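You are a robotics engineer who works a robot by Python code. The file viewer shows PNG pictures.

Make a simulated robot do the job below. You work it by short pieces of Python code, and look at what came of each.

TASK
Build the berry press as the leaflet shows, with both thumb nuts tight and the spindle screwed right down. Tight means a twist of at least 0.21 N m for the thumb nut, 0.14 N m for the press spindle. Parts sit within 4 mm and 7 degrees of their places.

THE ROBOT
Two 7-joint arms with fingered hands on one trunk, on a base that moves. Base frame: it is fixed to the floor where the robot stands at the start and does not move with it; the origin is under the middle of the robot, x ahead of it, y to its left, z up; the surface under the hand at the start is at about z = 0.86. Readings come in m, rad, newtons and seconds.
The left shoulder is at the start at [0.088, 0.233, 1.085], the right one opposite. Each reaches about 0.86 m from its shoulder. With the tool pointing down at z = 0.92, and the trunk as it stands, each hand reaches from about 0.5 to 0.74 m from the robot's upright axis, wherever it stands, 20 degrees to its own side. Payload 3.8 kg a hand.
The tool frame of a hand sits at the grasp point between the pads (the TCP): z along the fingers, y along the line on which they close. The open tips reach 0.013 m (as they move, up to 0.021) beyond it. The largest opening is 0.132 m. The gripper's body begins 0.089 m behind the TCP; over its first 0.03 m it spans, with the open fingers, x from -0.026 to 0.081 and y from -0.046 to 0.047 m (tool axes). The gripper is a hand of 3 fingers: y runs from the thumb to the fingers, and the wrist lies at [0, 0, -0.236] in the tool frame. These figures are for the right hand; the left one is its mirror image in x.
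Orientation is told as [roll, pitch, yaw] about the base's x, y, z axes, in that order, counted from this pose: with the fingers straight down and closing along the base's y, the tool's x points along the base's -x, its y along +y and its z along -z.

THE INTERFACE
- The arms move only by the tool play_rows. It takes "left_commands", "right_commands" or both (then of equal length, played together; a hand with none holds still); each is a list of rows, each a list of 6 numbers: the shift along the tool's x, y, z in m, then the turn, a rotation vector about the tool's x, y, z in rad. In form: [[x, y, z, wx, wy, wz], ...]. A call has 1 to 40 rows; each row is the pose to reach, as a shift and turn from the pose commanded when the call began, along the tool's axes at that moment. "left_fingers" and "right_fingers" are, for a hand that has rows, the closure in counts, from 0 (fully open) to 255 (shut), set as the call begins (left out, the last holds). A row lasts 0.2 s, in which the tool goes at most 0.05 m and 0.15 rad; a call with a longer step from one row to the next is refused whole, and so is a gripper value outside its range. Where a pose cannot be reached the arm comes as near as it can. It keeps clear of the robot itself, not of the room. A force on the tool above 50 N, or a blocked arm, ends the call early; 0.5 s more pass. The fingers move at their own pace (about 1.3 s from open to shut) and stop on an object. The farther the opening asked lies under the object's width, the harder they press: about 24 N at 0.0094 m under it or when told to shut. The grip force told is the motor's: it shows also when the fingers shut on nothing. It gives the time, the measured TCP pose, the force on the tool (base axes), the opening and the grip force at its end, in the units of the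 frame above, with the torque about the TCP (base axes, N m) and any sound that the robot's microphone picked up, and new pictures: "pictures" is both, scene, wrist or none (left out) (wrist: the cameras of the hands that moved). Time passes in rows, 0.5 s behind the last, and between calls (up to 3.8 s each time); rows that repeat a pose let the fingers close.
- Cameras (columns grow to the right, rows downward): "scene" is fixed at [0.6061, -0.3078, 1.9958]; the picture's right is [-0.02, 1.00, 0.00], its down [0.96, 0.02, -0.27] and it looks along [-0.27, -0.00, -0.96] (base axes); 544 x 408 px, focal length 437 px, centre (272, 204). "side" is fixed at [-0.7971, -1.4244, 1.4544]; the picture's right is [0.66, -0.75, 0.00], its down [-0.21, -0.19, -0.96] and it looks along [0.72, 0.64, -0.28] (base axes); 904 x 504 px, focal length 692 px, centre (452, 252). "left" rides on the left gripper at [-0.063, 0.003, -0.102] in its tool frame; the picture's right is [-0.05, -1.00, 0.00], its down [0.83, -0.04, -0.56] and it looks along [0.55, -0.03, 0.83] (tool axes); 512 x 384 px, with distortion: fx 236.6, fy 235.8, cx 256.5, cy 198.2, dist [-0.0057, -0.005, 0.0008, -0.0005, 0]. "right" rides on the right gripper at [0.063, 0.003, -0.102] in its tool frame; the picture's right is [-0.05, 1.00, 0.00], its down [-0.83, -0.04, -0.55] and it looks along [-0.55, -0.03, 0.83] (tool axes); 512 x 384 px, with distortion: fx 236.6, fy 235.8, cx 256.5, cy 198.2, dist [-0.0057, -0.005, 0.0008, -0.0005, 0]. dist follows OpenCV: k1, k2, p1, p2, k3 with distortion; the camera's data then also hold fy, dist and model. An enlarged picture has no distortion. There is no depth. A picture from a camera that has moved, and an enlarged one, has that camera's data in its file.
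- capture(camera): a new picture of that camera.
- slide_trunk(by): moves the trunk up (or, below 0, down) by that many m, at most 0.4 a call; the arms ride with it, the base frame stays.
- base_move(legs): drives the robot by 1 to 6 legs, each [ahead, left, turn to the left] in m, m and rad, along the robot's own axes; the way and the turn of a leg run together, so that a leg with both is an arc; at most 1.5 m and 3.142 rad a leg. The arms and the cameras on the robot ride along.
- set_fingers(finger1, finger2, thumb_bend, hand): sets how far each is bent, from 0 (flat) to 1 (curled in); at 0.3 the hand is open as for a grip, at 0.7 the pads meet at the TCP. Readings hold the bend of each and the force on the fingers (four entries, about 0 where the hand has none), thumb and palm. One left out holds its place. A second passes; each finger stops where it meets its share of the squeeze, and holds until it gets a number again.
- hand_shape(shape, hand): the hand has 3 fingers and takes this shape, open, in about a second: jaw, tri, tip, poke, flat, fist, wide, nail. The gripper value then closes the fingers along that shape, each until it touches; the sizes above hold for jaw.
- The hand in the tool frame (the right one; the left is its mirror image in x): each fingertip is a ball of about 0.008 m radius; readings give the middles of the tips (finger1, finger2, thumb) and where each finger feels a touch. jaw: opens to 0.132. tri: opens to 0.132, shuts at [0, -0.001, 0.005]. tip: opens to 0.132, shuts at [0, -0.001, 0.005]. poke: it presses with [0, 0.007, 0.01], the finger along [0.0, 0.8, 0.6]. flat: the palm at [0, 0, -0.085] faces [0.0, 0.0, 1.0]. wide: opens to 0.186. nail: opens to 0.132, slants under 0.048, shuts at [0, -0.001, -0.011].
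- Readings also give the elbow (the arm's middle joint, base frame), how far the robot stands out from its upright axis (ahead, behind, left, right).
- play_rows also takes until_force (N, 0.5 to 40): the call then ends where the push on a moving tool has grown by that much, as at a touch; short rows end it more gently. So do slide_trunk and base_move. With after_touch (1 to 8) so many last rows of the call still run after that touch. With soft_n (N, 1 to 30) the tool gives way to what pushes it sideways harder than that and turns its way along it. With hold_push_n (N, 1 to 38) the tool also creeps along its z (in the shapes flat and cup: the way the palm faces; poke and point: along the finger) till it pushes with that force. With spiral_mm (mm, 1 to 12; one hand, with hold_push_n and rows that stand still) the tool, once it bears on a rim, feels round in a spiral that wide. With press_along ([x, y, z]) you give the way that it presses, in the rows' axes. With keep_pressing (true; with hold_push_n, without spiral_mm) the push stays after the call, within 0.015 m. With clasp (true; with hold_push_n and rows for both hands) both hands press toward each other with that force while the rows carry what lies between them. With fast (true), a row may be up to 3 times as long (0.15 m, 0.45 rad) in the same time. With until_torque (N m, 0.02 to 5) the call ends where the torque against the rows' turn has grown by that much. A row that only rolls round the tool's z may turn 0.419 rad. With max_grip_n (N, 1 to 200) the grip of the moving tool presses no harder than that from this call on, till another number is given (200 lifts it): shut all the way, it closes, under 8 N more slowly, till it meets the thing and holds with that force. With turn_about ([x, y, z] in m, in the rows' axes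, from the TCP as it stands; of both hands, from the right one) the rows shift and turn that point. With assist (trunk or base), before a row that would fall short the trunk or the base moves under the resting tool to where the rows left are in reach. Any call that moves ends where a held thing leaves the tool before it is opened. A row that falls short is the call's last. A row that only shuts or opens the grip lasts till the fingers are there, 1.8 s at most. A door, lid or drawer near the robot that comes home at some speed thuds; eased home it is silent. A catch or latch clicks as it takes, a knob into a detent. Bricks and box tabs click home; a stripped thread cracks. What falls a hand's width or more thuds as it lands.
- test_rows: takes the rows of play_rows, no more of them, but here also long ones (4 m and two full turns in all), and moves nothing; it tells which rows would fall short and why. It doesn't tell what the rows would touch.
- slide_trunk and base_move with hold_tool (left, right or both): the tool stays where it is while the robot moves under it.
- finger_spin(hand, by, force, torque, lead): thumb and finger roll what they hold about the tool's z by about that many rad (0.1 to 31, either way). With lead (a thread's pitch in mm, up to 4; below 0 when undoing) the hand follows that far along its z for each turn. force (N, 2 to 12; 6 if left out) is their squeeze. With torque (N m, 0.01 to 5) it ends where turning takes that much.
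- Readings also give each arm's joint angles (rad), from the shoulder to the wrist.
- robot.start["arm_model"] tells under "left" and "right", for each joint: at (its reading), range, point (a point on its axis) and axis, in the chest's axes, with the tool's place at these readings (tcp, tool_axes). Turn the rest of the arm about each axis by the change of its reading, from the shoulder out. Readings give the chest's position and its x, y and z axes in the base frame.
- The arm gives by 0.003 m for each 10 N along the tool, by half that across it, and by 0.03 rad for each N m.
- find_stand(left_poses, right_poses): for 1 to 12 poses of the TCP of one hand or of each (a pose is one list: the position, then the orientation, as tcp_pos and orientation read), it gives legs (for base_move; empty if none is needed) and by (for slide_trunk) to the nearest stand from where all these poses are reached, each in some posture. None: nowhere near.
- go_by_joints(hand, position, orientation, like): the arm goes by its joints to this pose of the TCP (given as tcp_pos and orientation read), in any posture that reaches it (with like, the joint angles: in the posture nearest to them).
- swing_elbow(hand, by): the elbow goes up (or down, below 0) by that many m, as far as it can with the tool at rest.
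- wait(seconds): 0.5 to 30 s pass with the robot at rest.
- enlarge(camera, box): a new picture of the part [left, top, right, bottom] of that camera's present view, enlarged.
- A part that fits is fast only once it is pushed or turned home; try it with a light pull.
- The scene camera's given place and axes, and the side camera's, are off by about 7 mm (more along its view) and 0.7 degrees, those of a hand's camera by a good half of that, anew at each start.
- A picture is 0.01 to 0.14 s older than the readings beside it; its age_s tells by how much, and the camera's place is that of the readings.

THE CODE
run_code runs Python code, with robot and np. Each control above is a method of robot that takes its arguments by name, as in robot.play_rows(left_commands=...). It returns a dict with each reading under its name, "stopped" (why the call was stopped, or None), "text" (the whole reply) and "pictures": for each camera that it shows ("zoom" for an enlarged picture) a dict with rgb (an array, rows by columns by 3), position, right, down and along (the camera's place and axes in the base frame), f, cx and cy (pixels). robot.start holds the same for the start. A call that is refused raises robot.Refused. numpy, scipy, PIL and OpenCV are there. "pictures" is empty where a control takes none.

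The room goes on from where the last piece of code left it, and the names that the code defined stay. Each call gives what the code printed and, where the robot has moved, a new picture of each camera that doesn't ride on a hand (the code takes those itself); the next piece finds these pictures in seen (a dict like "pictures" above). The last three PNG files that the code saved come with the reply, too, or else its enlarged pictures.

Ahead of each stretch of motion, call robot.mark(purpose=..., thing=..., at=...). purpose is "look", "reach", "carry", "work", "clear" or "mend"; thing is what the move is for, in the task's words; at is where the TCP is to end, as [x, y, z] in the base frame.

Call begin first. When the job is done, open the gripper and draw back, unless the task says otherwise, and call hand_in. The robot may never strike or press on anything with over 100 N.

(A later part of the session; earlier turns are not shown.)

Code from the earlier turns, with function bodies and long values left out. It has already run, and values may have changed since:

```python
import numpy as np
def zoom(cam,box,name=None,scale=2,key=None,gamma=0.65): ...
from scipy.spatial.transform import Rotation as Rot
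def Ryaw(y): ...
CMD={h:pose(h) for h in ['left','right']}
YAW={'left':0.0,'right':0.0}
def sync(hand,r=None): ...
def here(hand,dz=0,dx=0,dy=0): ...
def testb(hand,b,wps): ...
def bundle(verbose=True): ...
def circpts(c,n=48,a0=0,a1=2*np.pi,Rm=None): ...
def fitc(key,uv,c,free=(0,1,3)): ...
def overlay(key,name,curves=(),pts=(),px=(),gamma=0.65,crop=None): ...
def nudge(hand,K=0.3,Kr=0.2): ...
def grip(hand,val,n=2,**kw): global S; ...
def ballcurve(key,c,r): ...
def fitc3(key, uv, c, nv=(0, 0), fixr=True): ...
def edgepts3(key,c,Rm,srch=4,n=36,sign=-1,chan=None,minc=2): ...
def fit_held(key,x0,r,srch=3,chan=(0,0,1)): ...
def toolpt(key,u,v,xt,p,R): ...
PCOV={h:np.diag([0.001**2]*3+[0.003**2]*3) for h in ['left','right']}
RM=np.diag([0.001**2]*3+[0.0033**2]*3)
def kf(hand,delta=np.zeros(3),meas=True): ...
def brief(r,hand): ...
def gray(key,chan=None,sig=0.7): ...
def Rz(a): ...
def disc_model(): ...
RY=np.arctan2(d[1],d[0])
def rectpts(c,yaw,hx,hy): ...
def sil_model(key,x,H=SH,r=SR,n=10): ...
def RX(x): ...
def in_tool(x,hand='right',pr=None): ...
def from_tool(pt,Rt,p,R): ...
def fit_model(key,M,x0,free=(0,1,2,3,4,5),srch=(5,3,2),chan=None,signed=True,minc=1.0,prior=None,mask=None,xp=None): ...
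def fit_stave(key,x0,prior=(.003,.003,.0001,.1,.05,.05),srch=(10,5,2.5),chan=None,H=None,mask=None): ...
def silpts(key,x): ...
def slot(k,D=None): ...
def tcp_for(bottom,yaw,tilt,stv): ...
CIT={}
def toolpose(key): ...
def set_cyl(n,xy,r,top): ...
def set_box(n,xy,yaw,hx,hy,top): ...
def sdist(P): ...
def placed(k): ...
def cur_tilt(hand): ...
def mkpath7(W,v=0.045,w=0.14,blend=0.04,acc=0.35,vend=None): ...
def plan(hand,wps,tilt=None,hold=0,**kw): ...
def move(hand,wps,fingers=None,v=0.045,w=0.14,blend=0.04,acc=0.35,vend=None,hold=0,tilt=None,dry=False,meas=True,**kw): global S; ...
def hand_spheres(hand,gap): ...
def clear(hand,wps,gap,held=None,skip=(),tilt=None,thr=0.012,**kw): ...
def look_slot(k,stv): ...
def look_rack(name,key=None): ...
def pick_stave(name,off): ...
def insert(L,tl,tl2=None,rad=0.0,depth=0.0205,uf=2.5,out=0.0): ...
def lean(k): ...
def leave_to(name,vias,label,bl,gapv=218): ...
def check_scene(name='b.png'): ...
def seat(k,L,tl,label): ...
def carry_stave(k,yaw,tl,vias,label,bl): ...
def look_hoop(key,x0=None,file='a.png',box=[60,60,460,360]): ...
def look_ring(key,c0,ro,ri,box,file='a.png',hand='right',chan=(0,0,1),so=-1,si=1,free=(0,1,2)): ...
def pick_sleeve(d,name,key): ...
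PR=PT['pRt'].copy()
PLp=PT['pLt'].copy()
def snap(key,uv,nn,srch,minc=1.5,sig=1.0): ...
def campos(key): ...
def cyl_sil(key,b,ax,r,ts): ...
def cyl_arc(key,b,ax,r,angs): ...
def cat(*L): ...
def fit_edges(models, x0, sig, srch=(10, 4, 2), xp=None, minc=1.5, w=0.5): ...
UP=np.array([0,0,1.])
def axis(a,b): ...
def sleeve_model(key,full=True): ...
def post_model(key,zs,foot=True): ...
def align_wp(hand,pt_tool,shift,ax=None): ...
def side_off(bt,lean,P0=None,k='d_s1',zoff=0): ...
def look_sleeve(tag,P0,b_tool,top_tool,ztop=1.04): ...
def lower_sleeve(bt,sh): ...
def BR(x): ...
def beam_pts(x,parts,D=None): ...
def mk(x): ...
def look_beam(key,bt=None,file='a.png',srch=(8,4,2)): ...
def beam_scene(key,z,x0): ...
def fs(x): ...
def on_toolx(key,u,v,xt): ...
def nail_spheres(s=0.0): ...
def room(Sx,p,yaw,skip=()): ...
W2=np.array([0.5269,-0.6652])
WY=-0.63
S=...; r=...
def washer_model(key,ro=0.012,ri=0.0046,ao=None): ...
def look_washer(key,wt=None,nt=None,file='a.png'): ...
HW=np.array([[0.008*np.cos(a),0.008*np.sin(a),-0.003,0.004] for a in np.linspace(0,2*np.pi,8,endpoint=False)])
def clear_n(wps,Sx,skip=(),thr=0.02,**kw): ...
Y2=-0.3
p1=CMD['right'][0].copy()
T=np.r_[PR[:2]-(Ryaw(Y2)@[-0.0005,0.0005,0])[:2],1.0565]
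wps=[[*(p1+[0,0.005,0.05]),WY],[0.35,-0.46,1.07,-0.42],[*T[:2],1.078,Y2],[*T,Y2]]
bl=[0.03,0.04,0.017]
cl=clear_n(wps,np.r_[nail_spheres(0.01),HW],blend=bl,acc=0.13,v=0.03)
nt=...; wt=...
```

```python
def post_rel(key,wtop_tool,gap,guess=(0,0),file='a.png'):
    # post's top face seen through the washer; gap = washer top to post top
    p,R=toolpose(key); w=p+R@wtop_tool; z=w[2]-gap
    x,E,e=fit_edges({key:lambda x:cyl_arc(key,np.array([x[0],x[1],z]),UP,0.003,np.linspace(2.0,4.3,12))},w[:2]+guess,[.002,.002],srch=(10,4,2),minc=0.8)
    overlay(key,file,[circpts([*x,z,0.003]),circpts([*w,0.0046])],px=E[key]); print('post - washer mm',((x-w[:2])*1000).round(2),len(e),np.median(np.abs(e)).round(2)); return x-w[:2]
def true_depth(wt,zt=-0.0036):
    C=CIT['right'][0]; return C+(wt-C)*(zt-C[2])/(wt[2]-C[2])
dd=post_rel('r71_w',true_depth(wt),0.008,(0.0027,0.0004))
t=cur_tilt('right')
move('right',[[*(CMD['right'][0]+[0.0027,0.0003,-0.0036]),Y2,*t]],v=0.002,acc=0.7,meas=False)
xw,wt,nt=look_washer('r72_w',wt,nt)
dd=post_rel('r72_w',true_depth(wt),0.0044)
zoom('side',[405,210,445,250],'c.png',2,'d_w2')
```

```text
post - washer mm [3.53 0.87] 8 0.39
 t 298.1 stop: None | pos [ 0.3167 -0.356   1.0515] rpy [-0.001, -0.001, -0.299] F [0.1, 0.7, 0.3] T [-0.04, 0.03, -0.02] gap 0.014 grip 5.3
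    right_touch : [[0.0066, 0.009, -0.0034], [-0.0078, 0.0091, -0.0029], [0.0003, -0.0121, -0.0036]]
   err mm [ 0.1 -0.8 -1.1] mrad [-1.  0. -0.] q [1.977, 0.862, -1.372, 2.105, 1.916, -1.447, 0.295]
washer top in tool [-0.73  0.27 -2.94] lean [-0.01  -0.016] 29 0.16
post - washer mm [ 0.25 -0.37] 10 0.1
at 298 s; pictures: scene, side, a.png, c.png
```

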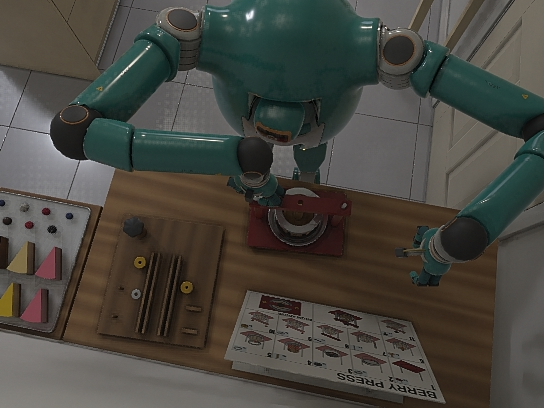

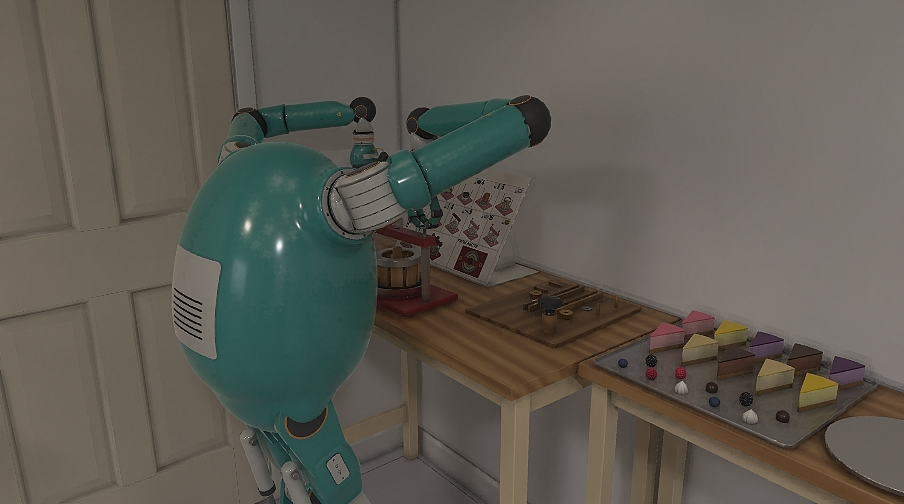

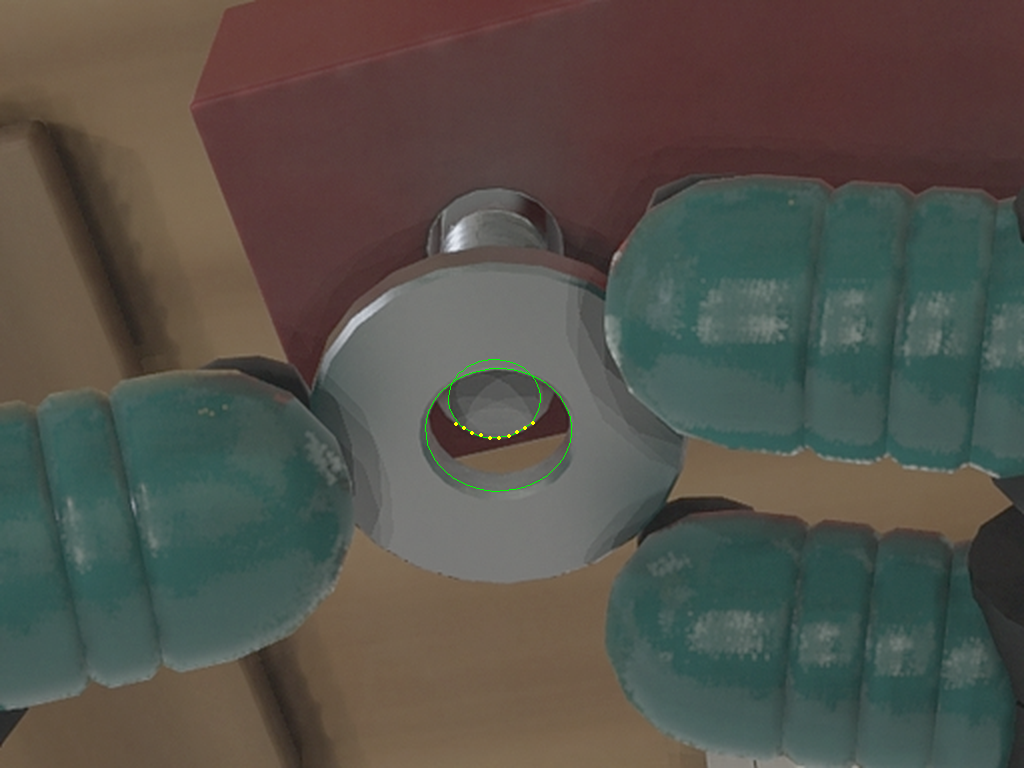

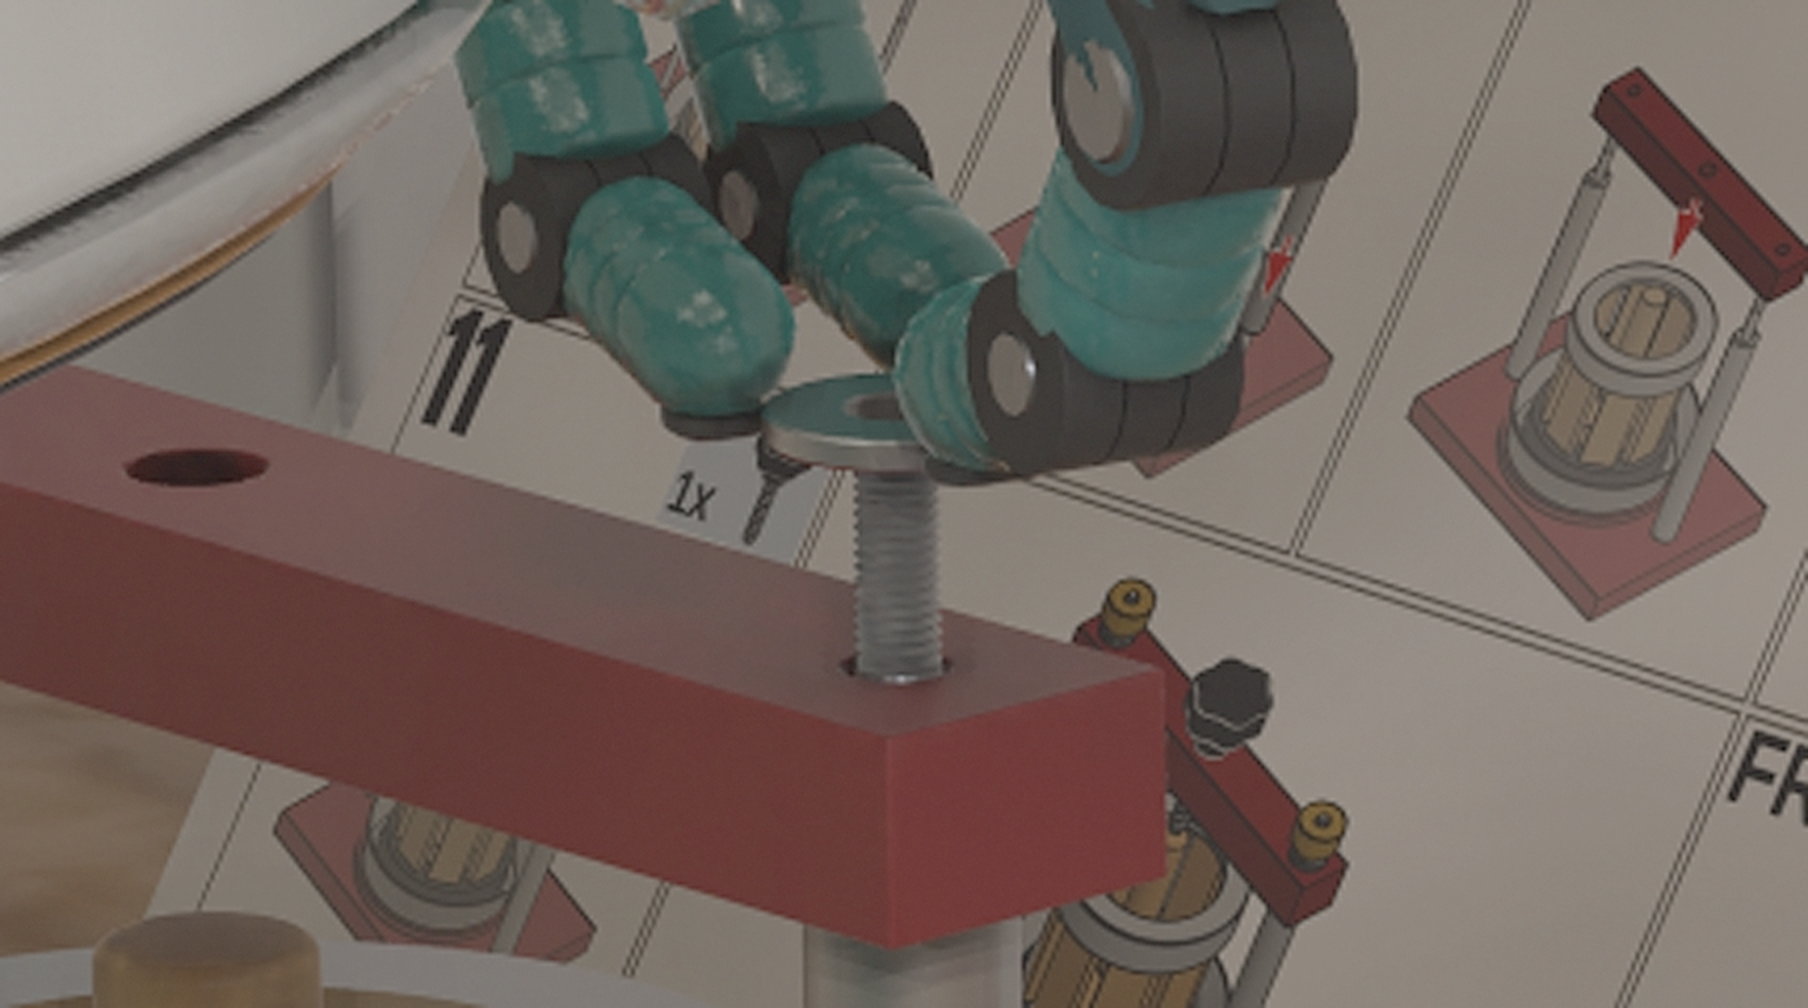

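```python
def set_washer(dd,drop):
    y=YAW['right']; t=cur_tilt('right'); p1=CMD['right'][0]+[dd[0],dd[1],0]
    r=move('right',[[*(p1-[0,0,0.001]),y,*t],[*(p1-[0,0,drop]),y,*t]],v=0.003,acc=0.7,blend=0.0005,until_force=2.0,meas=False)
    dn=p1[2]-CMD['right'][0][2]; print('down',dn)
    if dn>0.015:
        robot.mark(purpose='clear',thing='washer',at=list(CMD['right'][0]+[0,0,0.04]))
        grip('right',188,1); return True
if set_washer(dd*0.7,0.021):
    zoom('side',[405,210,445,250],'c.png',2,'d_w3')
    p1=CMD['right'][0].copy(); WY=-1.8; P2=W2+(Rz(RY)@[0,-0.001,0])[:2]
    wps=[[*(p1+[0,0,0.04]),Y2],[0.41,-0.49,1.06,-0.95],[*P2,0.97,-1.7],[*P2,0.895,WY]]; bl=[0.015,0.06,0.04]
    cl=clear_n(wps,nail_spheres(0),blend=bl,acc=0.25,skip=('beam',))
    if cl>0.002 and move('right',wps,blend=bl,acc=0.25,dry=True):
        robot.mark(purpose='reach',thing='washer',at=[*P2,0.867])
        move('right',wps,blend=bl,acc=0.25)
        d=look_ring('r73_w',[*W2,0.8705],0.012,0.0046,[190,110,330,250],'a.png'); print(CMD['right'][1].T@d*1000,S['right_fingertips'])
        zoom('scene',[245,165,365,255],'t1.png',2,'s_w3')
```

```text
t 300.5 stop: stopped in row 8 (right hand): the force on the tool changed by as much as was asked; the commanded pose now lies on the row's line, as far along as the tool got | pos [ 0.317  -0.3557  1.0301] rpy [-0.001, -0.001, -0.299] F [-0.2, -0.8, 0.4] T [-0.05, -0.01, -0.03] gap 0.0141 grip 5.2
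    right_touch : [[0.0076, 0.0086, -0.0033], [-0.0074, 0.0094, -0.0027], [-0.0001, -0.0124, -0.0035]]
down 0.020999999999999908
 t 301.9 stop: None | pos [ 0.3171 -0.3557  1.0301] rpy [0.0, -0.001, -0.299] F [0.27, 0.13, 0.36] T [0.0, 0.0, 0.01] gap 0.0327 grip 0.0
   tips [[0.0122, 0.0249, -0.0097], [-0.0123, 0.0247, -0.011], [0.0003, -0.0258, -0.0123]] ff [0.1, 0.2, 0.1, 0.1, 0.0, 0.0] bend [0.64, 0.64, 0.47]
  clearance mm: {'pRt': (14.0, 1), 'railB0': (20.0, 16), 'peg2': (17.1, 16)} rows 16
  test 16 every row is in reach
 t 305.5 stop: None | pos [ 0.5272 -0.6659  0.8948] rpy [-0.006, 0.001, -1.794] F [0.0, -0.4, 0.1] T [-0.03, 0.01, 0.01] gap 0.0329 grip 0.0
   err mm [ 0.4  0.3 -0.2] mrad [2. 6. 6.] q [1.571, 1.089, -1.607, 1.251, 1.791, -1.271, 0.597]
outer [ 0.5278 -0.6668  0.8681  0.012 ] 36 0.062 inner [ 0.5279 -0.6665  0.8681  0.0047] 24 0.059 rel mm [ -0.13  -0.61 -27.48]
[-0.6272  0.053  27.4827] [[0.0122, 0.0249, -0.0097], [-0.0123, 0.0247, -0.011], [0.0003, -0.0258, -0.0123]]
at 305 s; pictures: scene, side, c.png, a.png, t1.png
```

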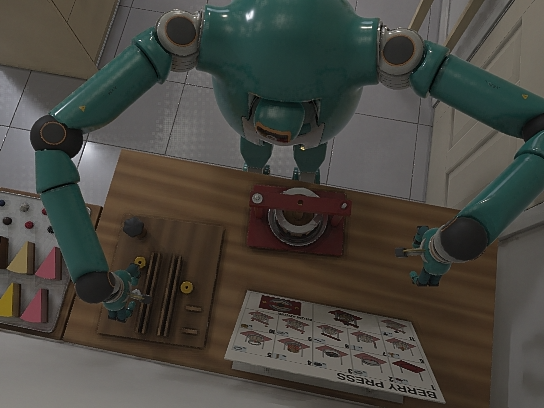

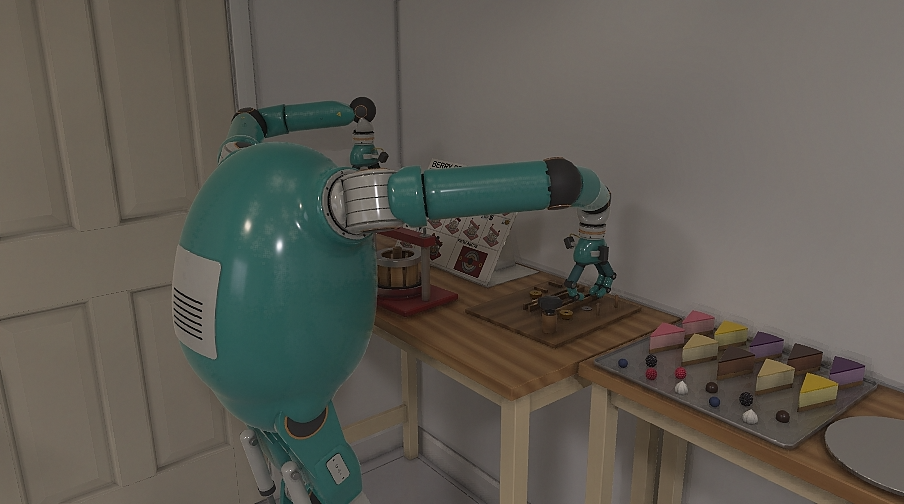

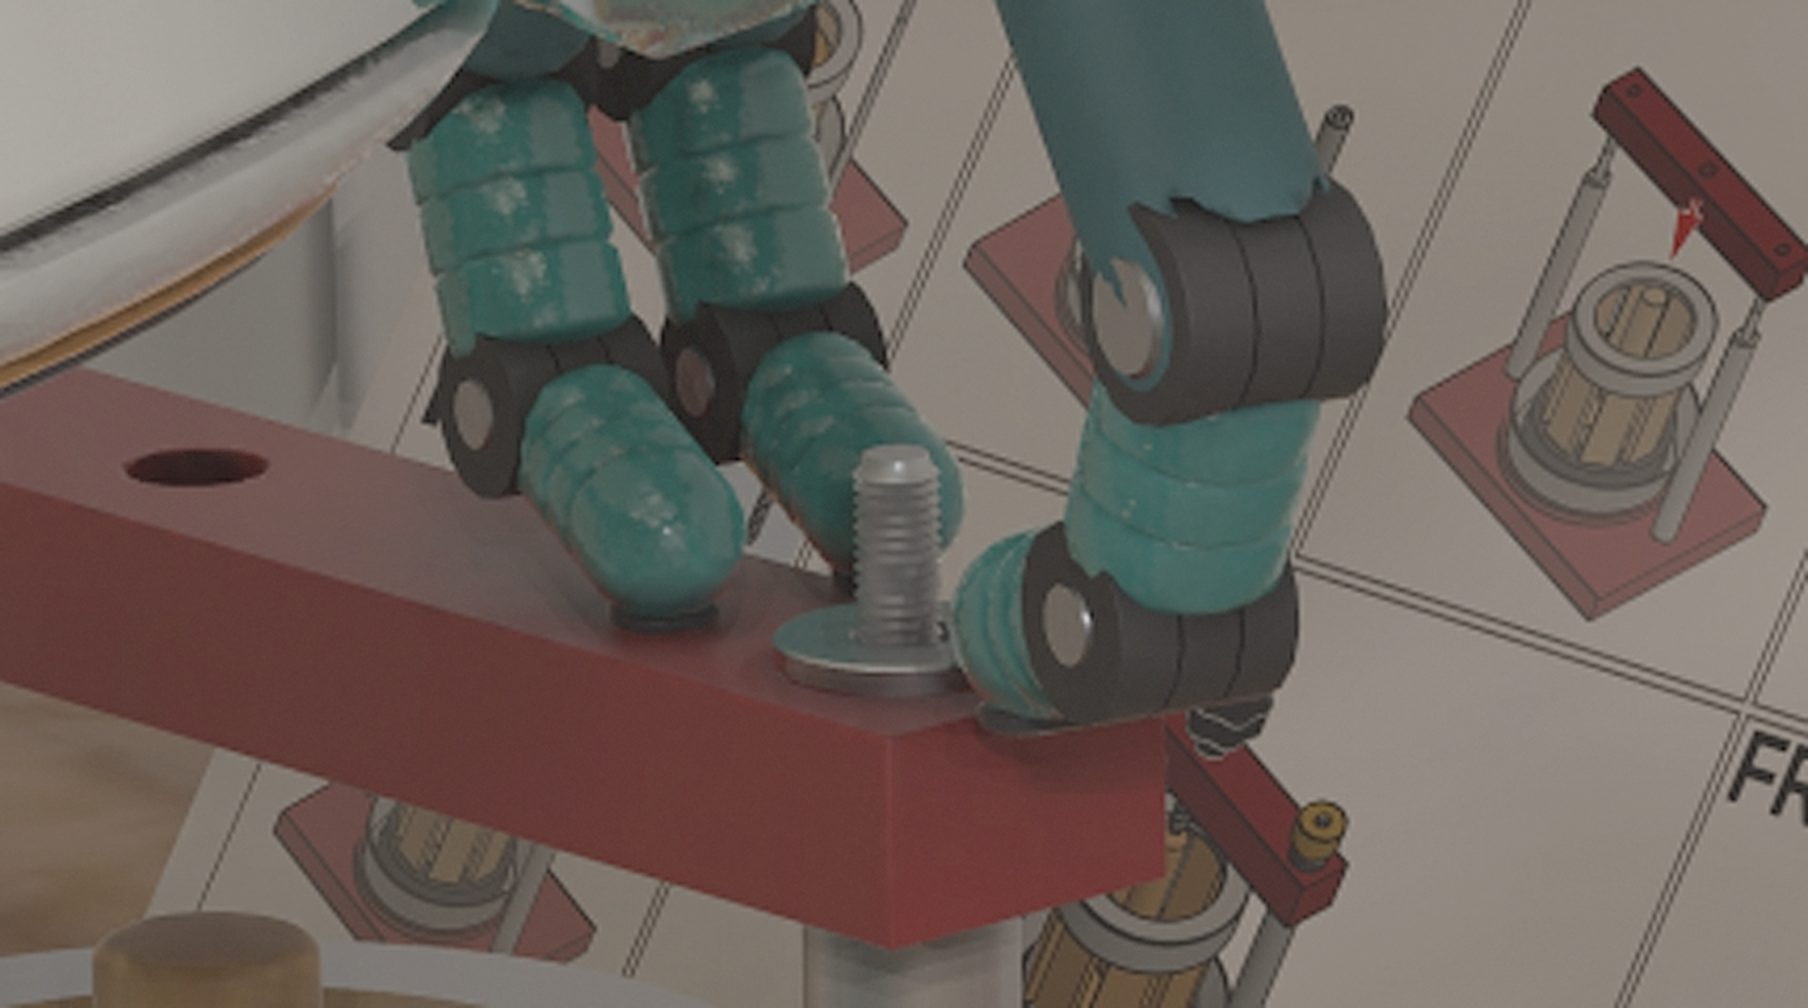

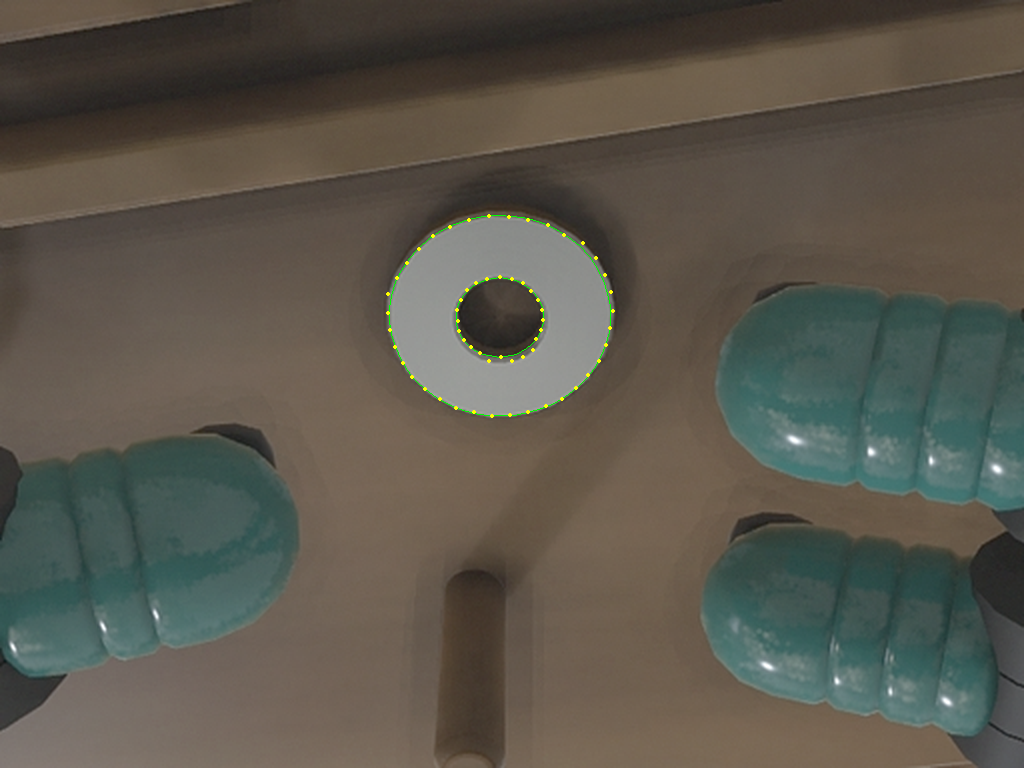

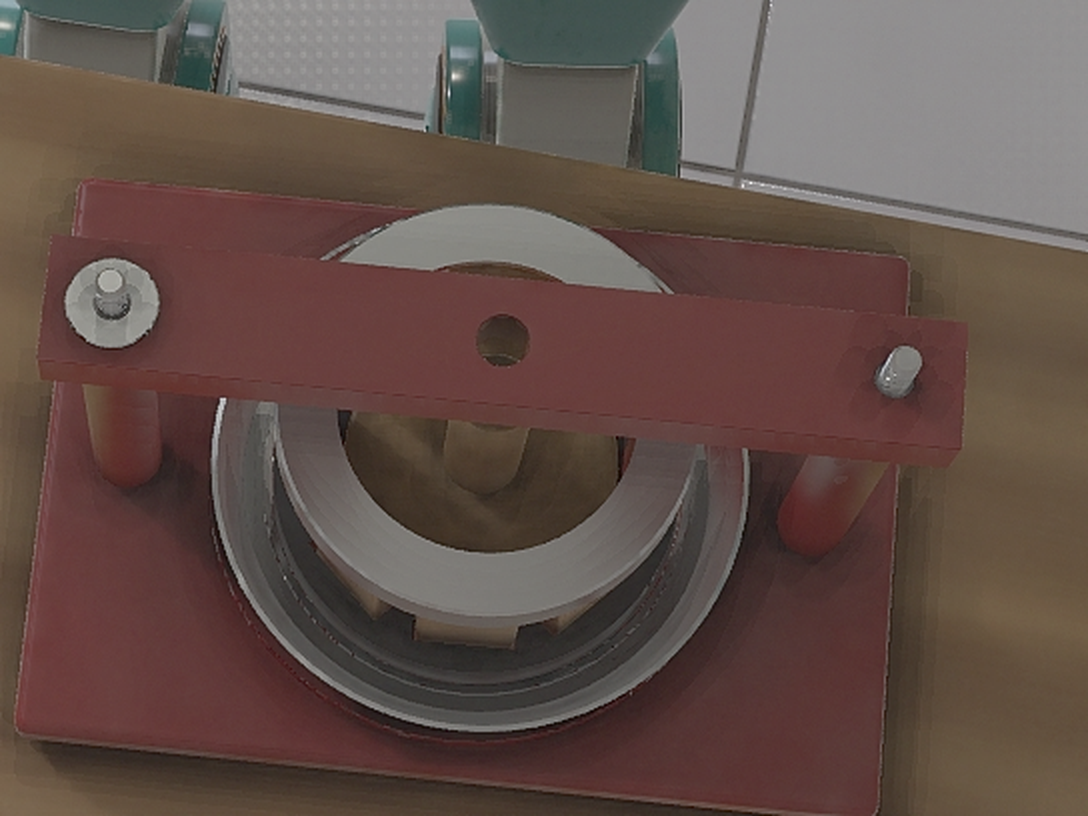

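```python
dt=true_depth(CMD['right'][1].T@d,0.025); print(dt*1000)
tg=CMD['right'][0]+CMD['right'][1]@(dt-[0.0005,0.0003,0])+[0,0,0.0002]
move('right',[[*tg,WY]],v=0.008,meas=False)
d=look_ring('r74_w',CMD['right'][0],0.012,0.0046,[190,120,330,260],'b.png'); dt=true_depth(CMD['right'][1].T@d,0.0); print(dt*1000)
def nail_pick():
    global S
    r=robot.play_rows(right_commands=[[0]*6]*5,hold_push_n=3); S=r; brief(r,'right'); print(r['right_finger forces'],r['right_fingertips'])
    ok=r['right_finger forces'][4]>0.4 and max(r['right_finger forces'][:2])>0.4 and r['right_tcp_pos'][2]<0.8705
    if ok:
        r=robot.play_rows(right_commands=[[0]*6]*5,right_fingers=255,max_grip_n=5,hold_push_n=3); S=r; brief(r,'right'); print(r['right_finger forces'],r['right_fingertips'])
    sync('right'); PCOV['right']=RM*1.5; return ok
if np.linalg.norm(dt[:2])<0.002 and abs(S['right_force'][2])<2:
    ok=nail_pick()
zoom('right',[150,100,370,280],'a.png',2,'r75_w')
```

```text
[ 0.5883  0.1166 25.    ]
 t 306.9 stop: None | pos [ 0.5283 -0.6661  0.8702] rpy [0.002, 0.003, -1.803] F [-0.5, 0.5, -0.4] T [-0.02, -0.05, -0.02] gap 0.0329 grip 0.2
   err mm [ 1.4 -0.3  0.2] mrad [ 2. -3. -3.] q [1.529, 1.072, -1.607, 1.244, 1.768, -1.223, 0.609]
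outer [ 0.5266 -0.6676  0.8683  0.012 ] 36 0.034 inner [ 0.5265 -0.6673  0.8683  0.0049] 24 0.089 rel mm [ 0.18 -1.18 -1.88]
[0.0525 0.4963 0.    ]
 t 308.1 stop: None | pos [ 0.5267 -0.666   0.8672] rpy [0.004, 0.003, -1.803] F [-0.16, 0.06, 1.48] T [0.01, -0.02, -0.02] gap 0.0341 grip 0.2
    right_touch : [[0.0107, 0.0199, -0.0033], [-0.0131, 0.021, -0.0037], [0.0001, -0.0267, -0.0027]]
[2.2, 0.6, 0.1, 0.1, 1.0, 0.1] [[0.0127, 0.0247, -0.0102], [-0.0123, 0.0247, -0.011], [-0.0002, -0.0271, -0.0123]]
 t 309.6 stop: None | pos [ 0.527  -0.6657  0.8674] rpy [0.002, 0.003, -1.803] F [-0.13, -0.31, 3.12] T [0.02, -0.04, 0.02] gap 0.0135 grip 5.0
    right_touch : [[0.0079, 0.0116, -0.0027], None, [0.0028, -0.014, -0.0042]]
[3.8, 0.0, 0.0, 0.1, 3.8, 0.0] [[0.0115, 0.0144, -0.0114], [-0.0122, 0.0107, -0.0113], [-0.0001, -0.0192, -0.0123]]
at 310 s; pictures: scene, side, b.png, a.png
```

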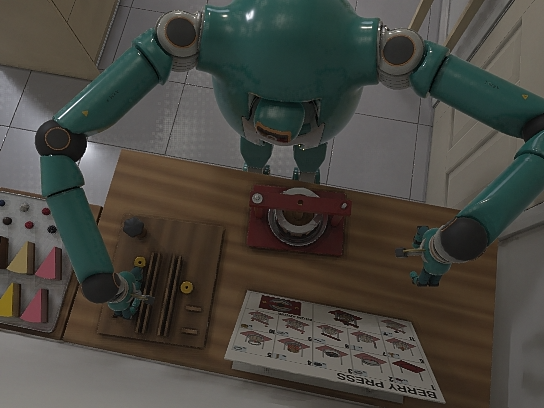

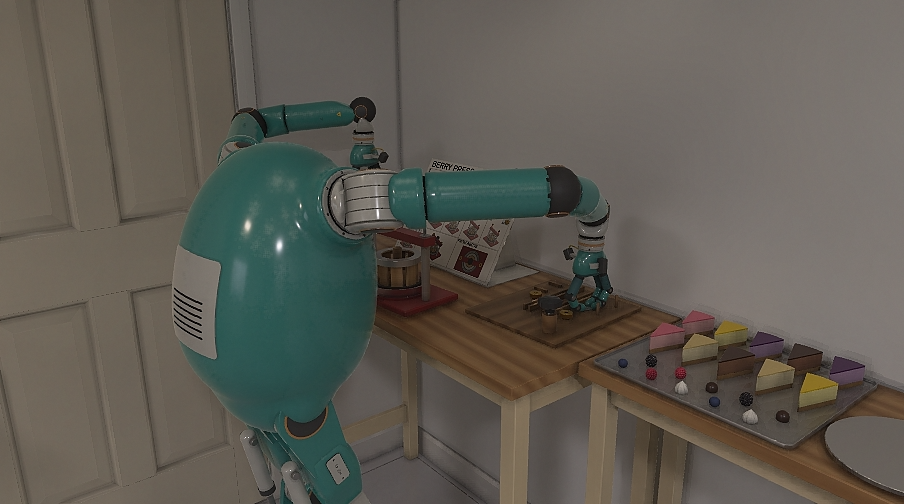

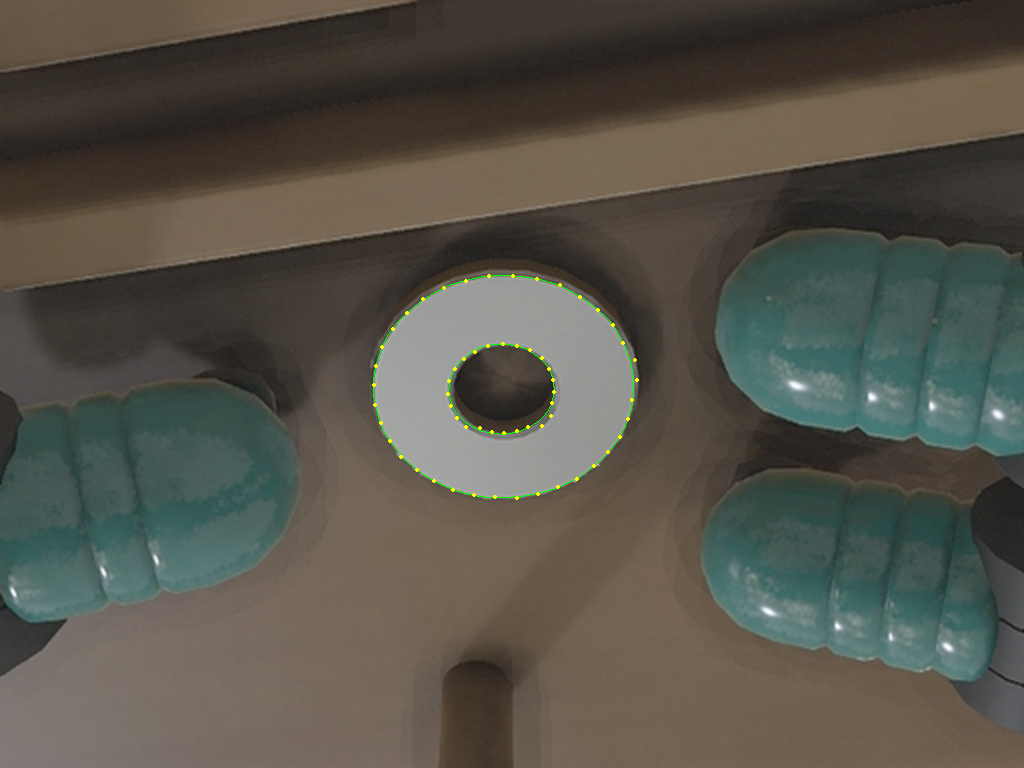

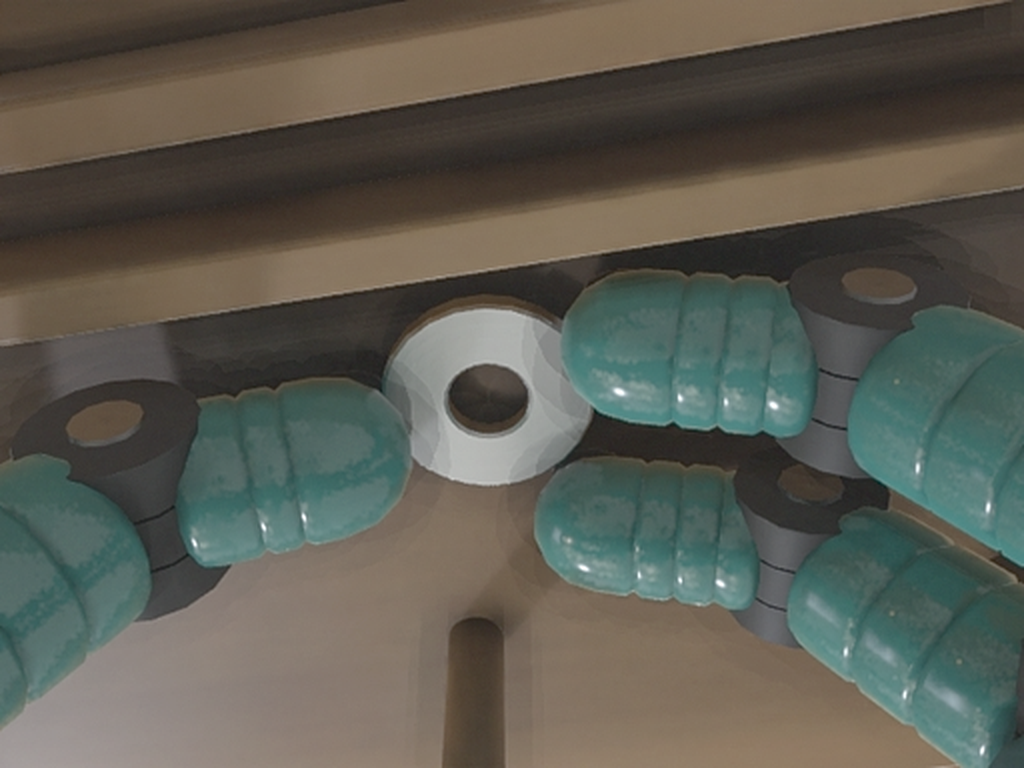

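```python
r=robot.wait(seconds=0.5); S=r; brief(r,'right'); print(r['right_finger forces'],r['right_fingertips'])
xw,wt,nt=look_washer('r76_w',np.array([0.001,-0.001,-0.0036])); print(true_depth(wt)*1000)
zoom('side',[570,285,610,320],'c.png',2,'d_w4')
```

```text
t 310.1 stop: None | pos [ 0.5268 -0.6669  0.8669] rpy [0.002, 0.003, -1.803] F [-0.18, -0.24, 3.52] T [-0.03, 0.01, -0.01] gap 0.0124 grip 5.1
    right_touch : [[0.0081, 0.0104, -0.0023], [-0.0069, 0.0056, -0.0032], [0.0038, -0.0131, -0.0039]]
[4.4, 2.0, 0.1, 0.1, 6.6, 0.1] [[0.012, 0.0147, -0.0097], [-0.0122, 0.0107, -0.0113], [-0.0004, -0.0178, -0.0118]]
washer top in tool [-0.03 -0.67 -1.5 ] lean [-0.002 -0.017] 23 0.3
[ 1.2864 -0.5814 -3.6   ]
at 310 s; pictures: scene, side, a.png, c.png
```

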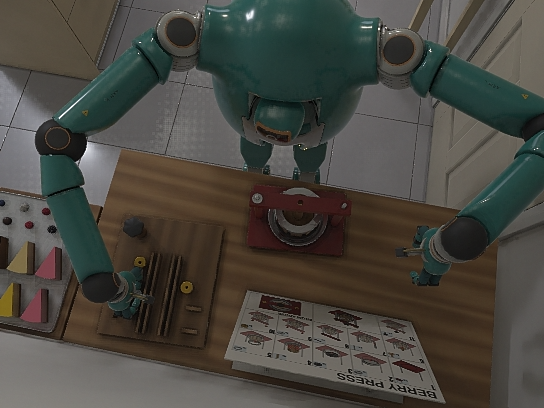

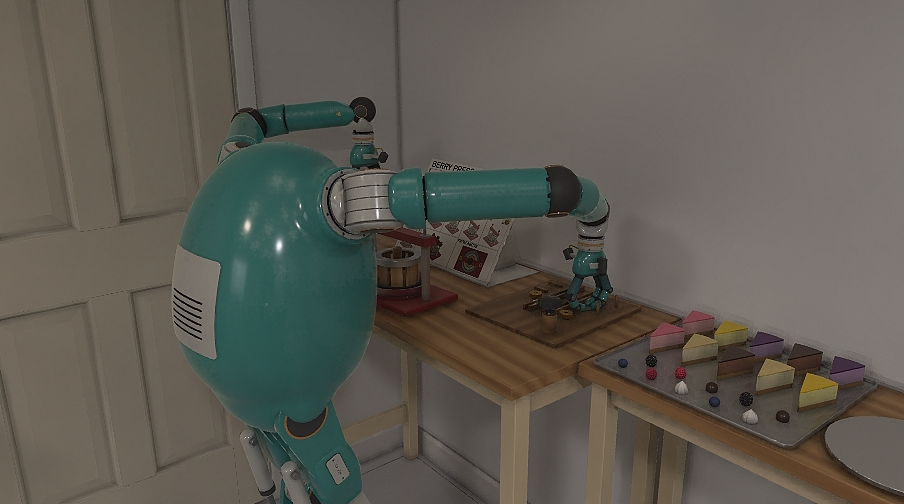

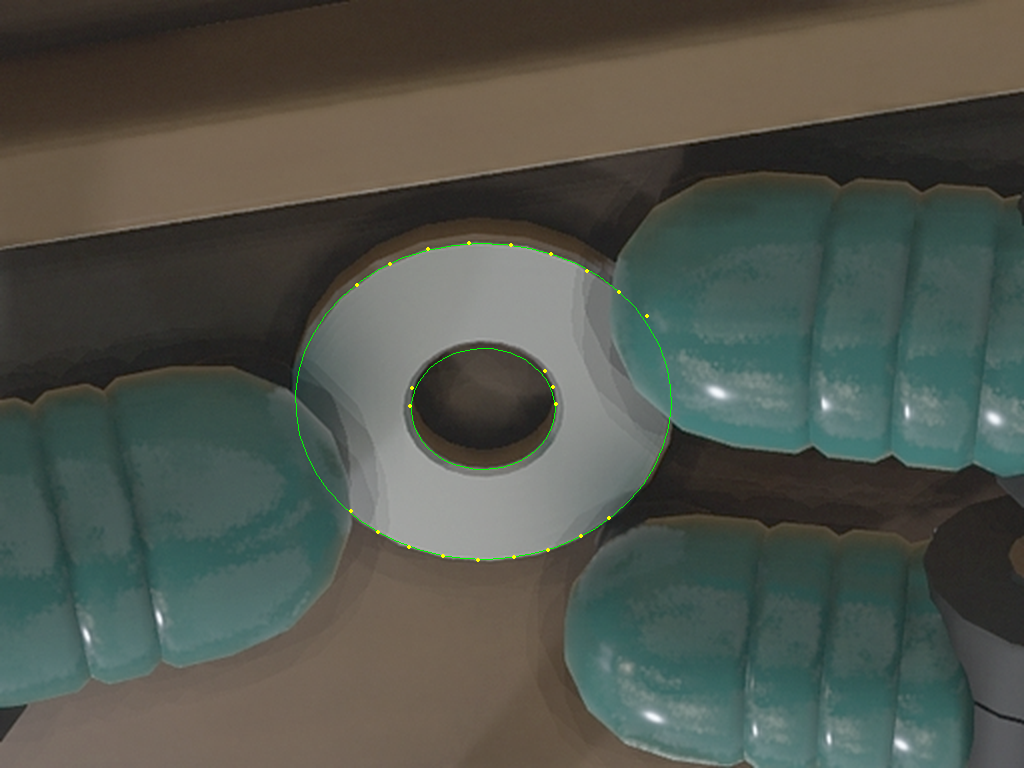

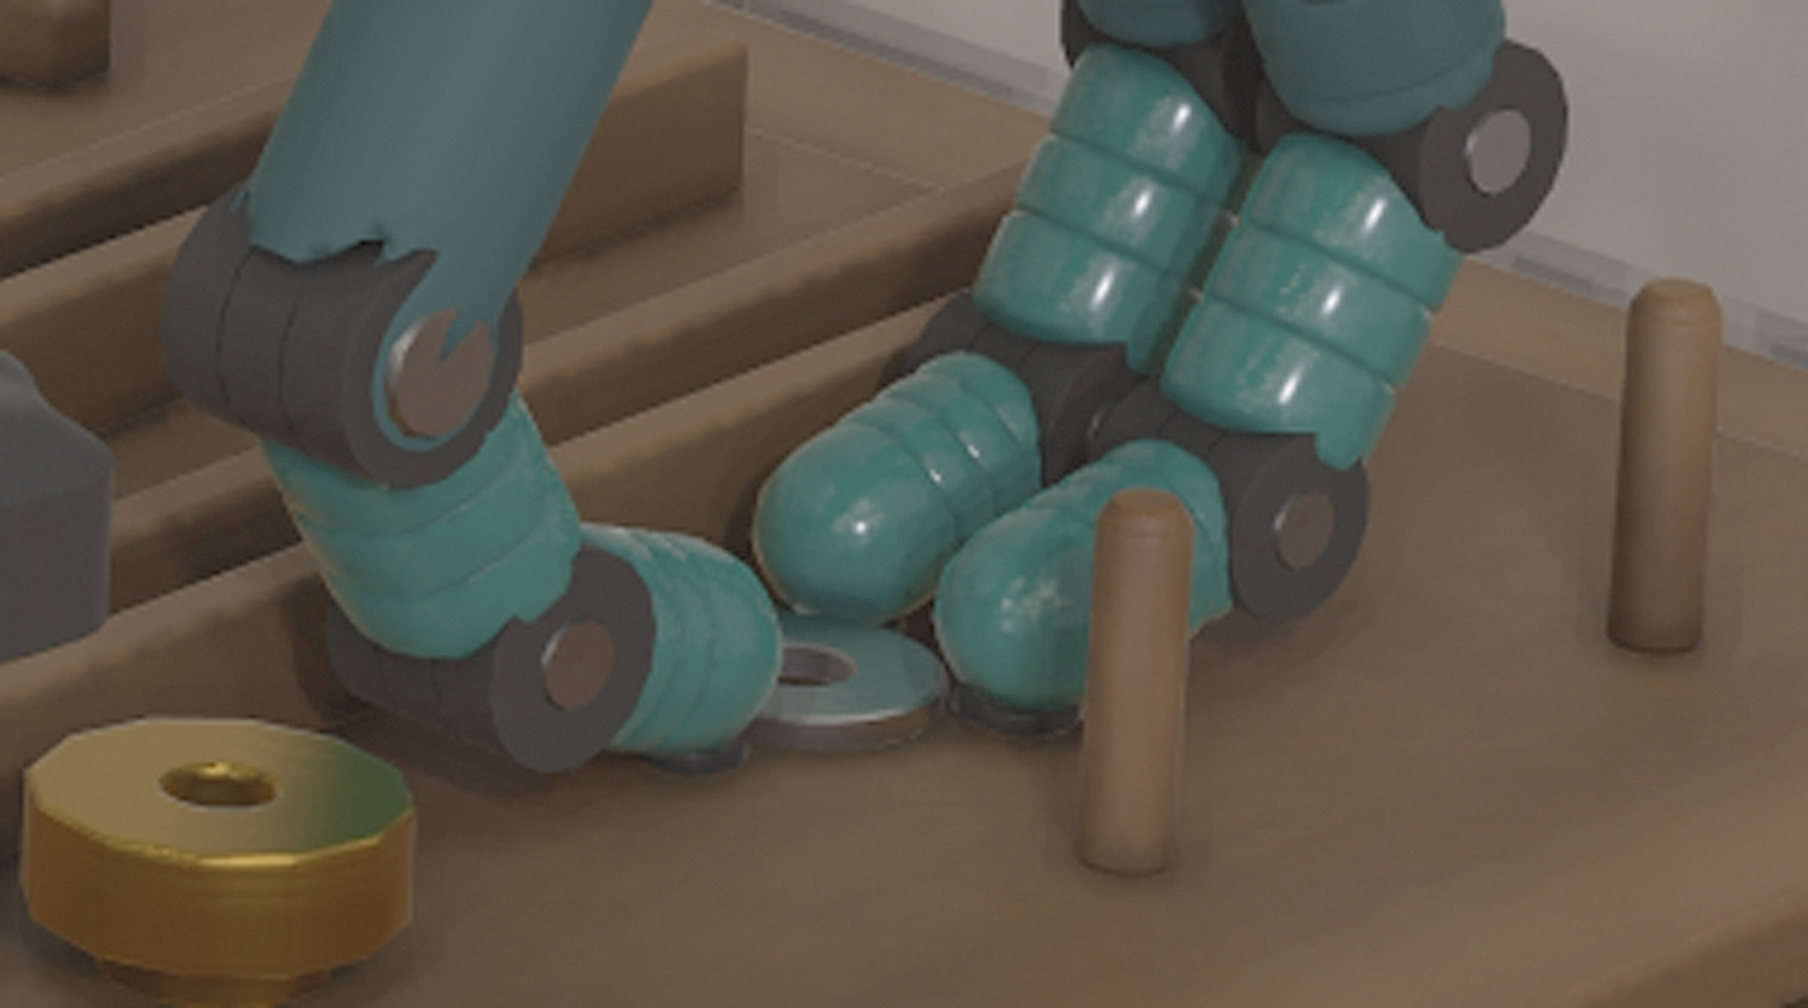

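```python
robot.mark(purpose='carry',thing='washer',at=[*PLp[:2],1.031])
move('right',[here('right',0.024)],v=0.008,acc=0.7)
ff=S['right_finger forces']; print(ff)
xw,wt,nt=look_washer('r77_w',wt,nt,'b.png')
if min(ff[0],ff[1],ff[4])>0.8 and np.linalg.norm(xw[3:])<0.1:
    Y2=-1.0; p1=CMD['right'][0].copy(); wtt=true_depth(wt); T=np.r_[PLp[:2]+[0.0012,-0.0005]-(Ryaw(Y2)@wtt)[:2],1.0565]
    wps=[[*(p1+[-0.003,0.003,0.05]),WY],[0.45,-0.45,1.05,-1.5],[0.385,-0.24,1.082,-1.12],[*T[:2],1.078,Y2],[*T,Y2]]; bl=[0.03,0.06,0.04,0.017]
    cl=clear_n(wps,np.r_[nail_spheres(0.01),HW],blend=bl,acc=0.13,v=0.03)
    if cl>0.002 and move('right',wps,blend=bl,acc=0.13,v=0.03,dry=True):
        move('right',wps,blend=bl,acc=0.13,v=0.03)
        xw,wt,nt=look_washer('r78_w',wt,nt)
        zoom('scene',[325,185,365,225],'t1.png',2,'s_w5'); print(CMD['right'][0])
```

```text
t 311.4 stop: None | pos [ 0.5281 -0.6649  0.8892] rpy [0.002, -0.005, -1.8] F [-0.2, -0.3, -1.1] T [-0.01, 0.0, -0.03] gap 0.0123 grip 4.0
    right_touch : [[0.0073, 0.0096, -0.0029], [-0.007, 0.0058, -0.0038], [0.0038, -0.0125, -0.0039]]
   err mm [ 1.1  0.8 -2.2] mrad [-5. -1.  3.] q [1.557, 1.087, -1.595, 1.26, 1.766, -1.265, 0.62]
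[2.4, 1.0, 0.0, 0.0, 3.4, 0.1]
washer top in tool [ 0.56 -0.54 -1.27] lean [0.005 0.073] 27 0.24
  clearance mm: {'pLt': (2.6, 28), 'railB0': (14.5, 1)} rows 28
  test 28 every row is in reach
 t 317.5 stop: None | pos [ 0.333  -0.1579  1.0568] rpy [-0.002, 0.006, -1.0] F [0.2, 0.4, 0.3] T [0.0, 0.0, -0.01] gap 0.0123 grip 3.4
    right_touch : [[0.0067, 0.0097, -0.0032], [-0.0068, 0.0054, -0.0041], [0.0049, -0.0108, -0.0042]]
   err mm [-2.1 -0.6  0.3] mrad [4. 5. 0.] q [2.107, 0.262, -1.363, 1.492, 1.934, -1.478, 1.011]
washer top in tool [ 0.86 -0.39 -1.64] lean [-0.048  0.043] 26 0.3
[ 0.3338 -0.1579  1.057 ]
at 317 s; pictures: scene, side, b.png, a.png, t1.png
```

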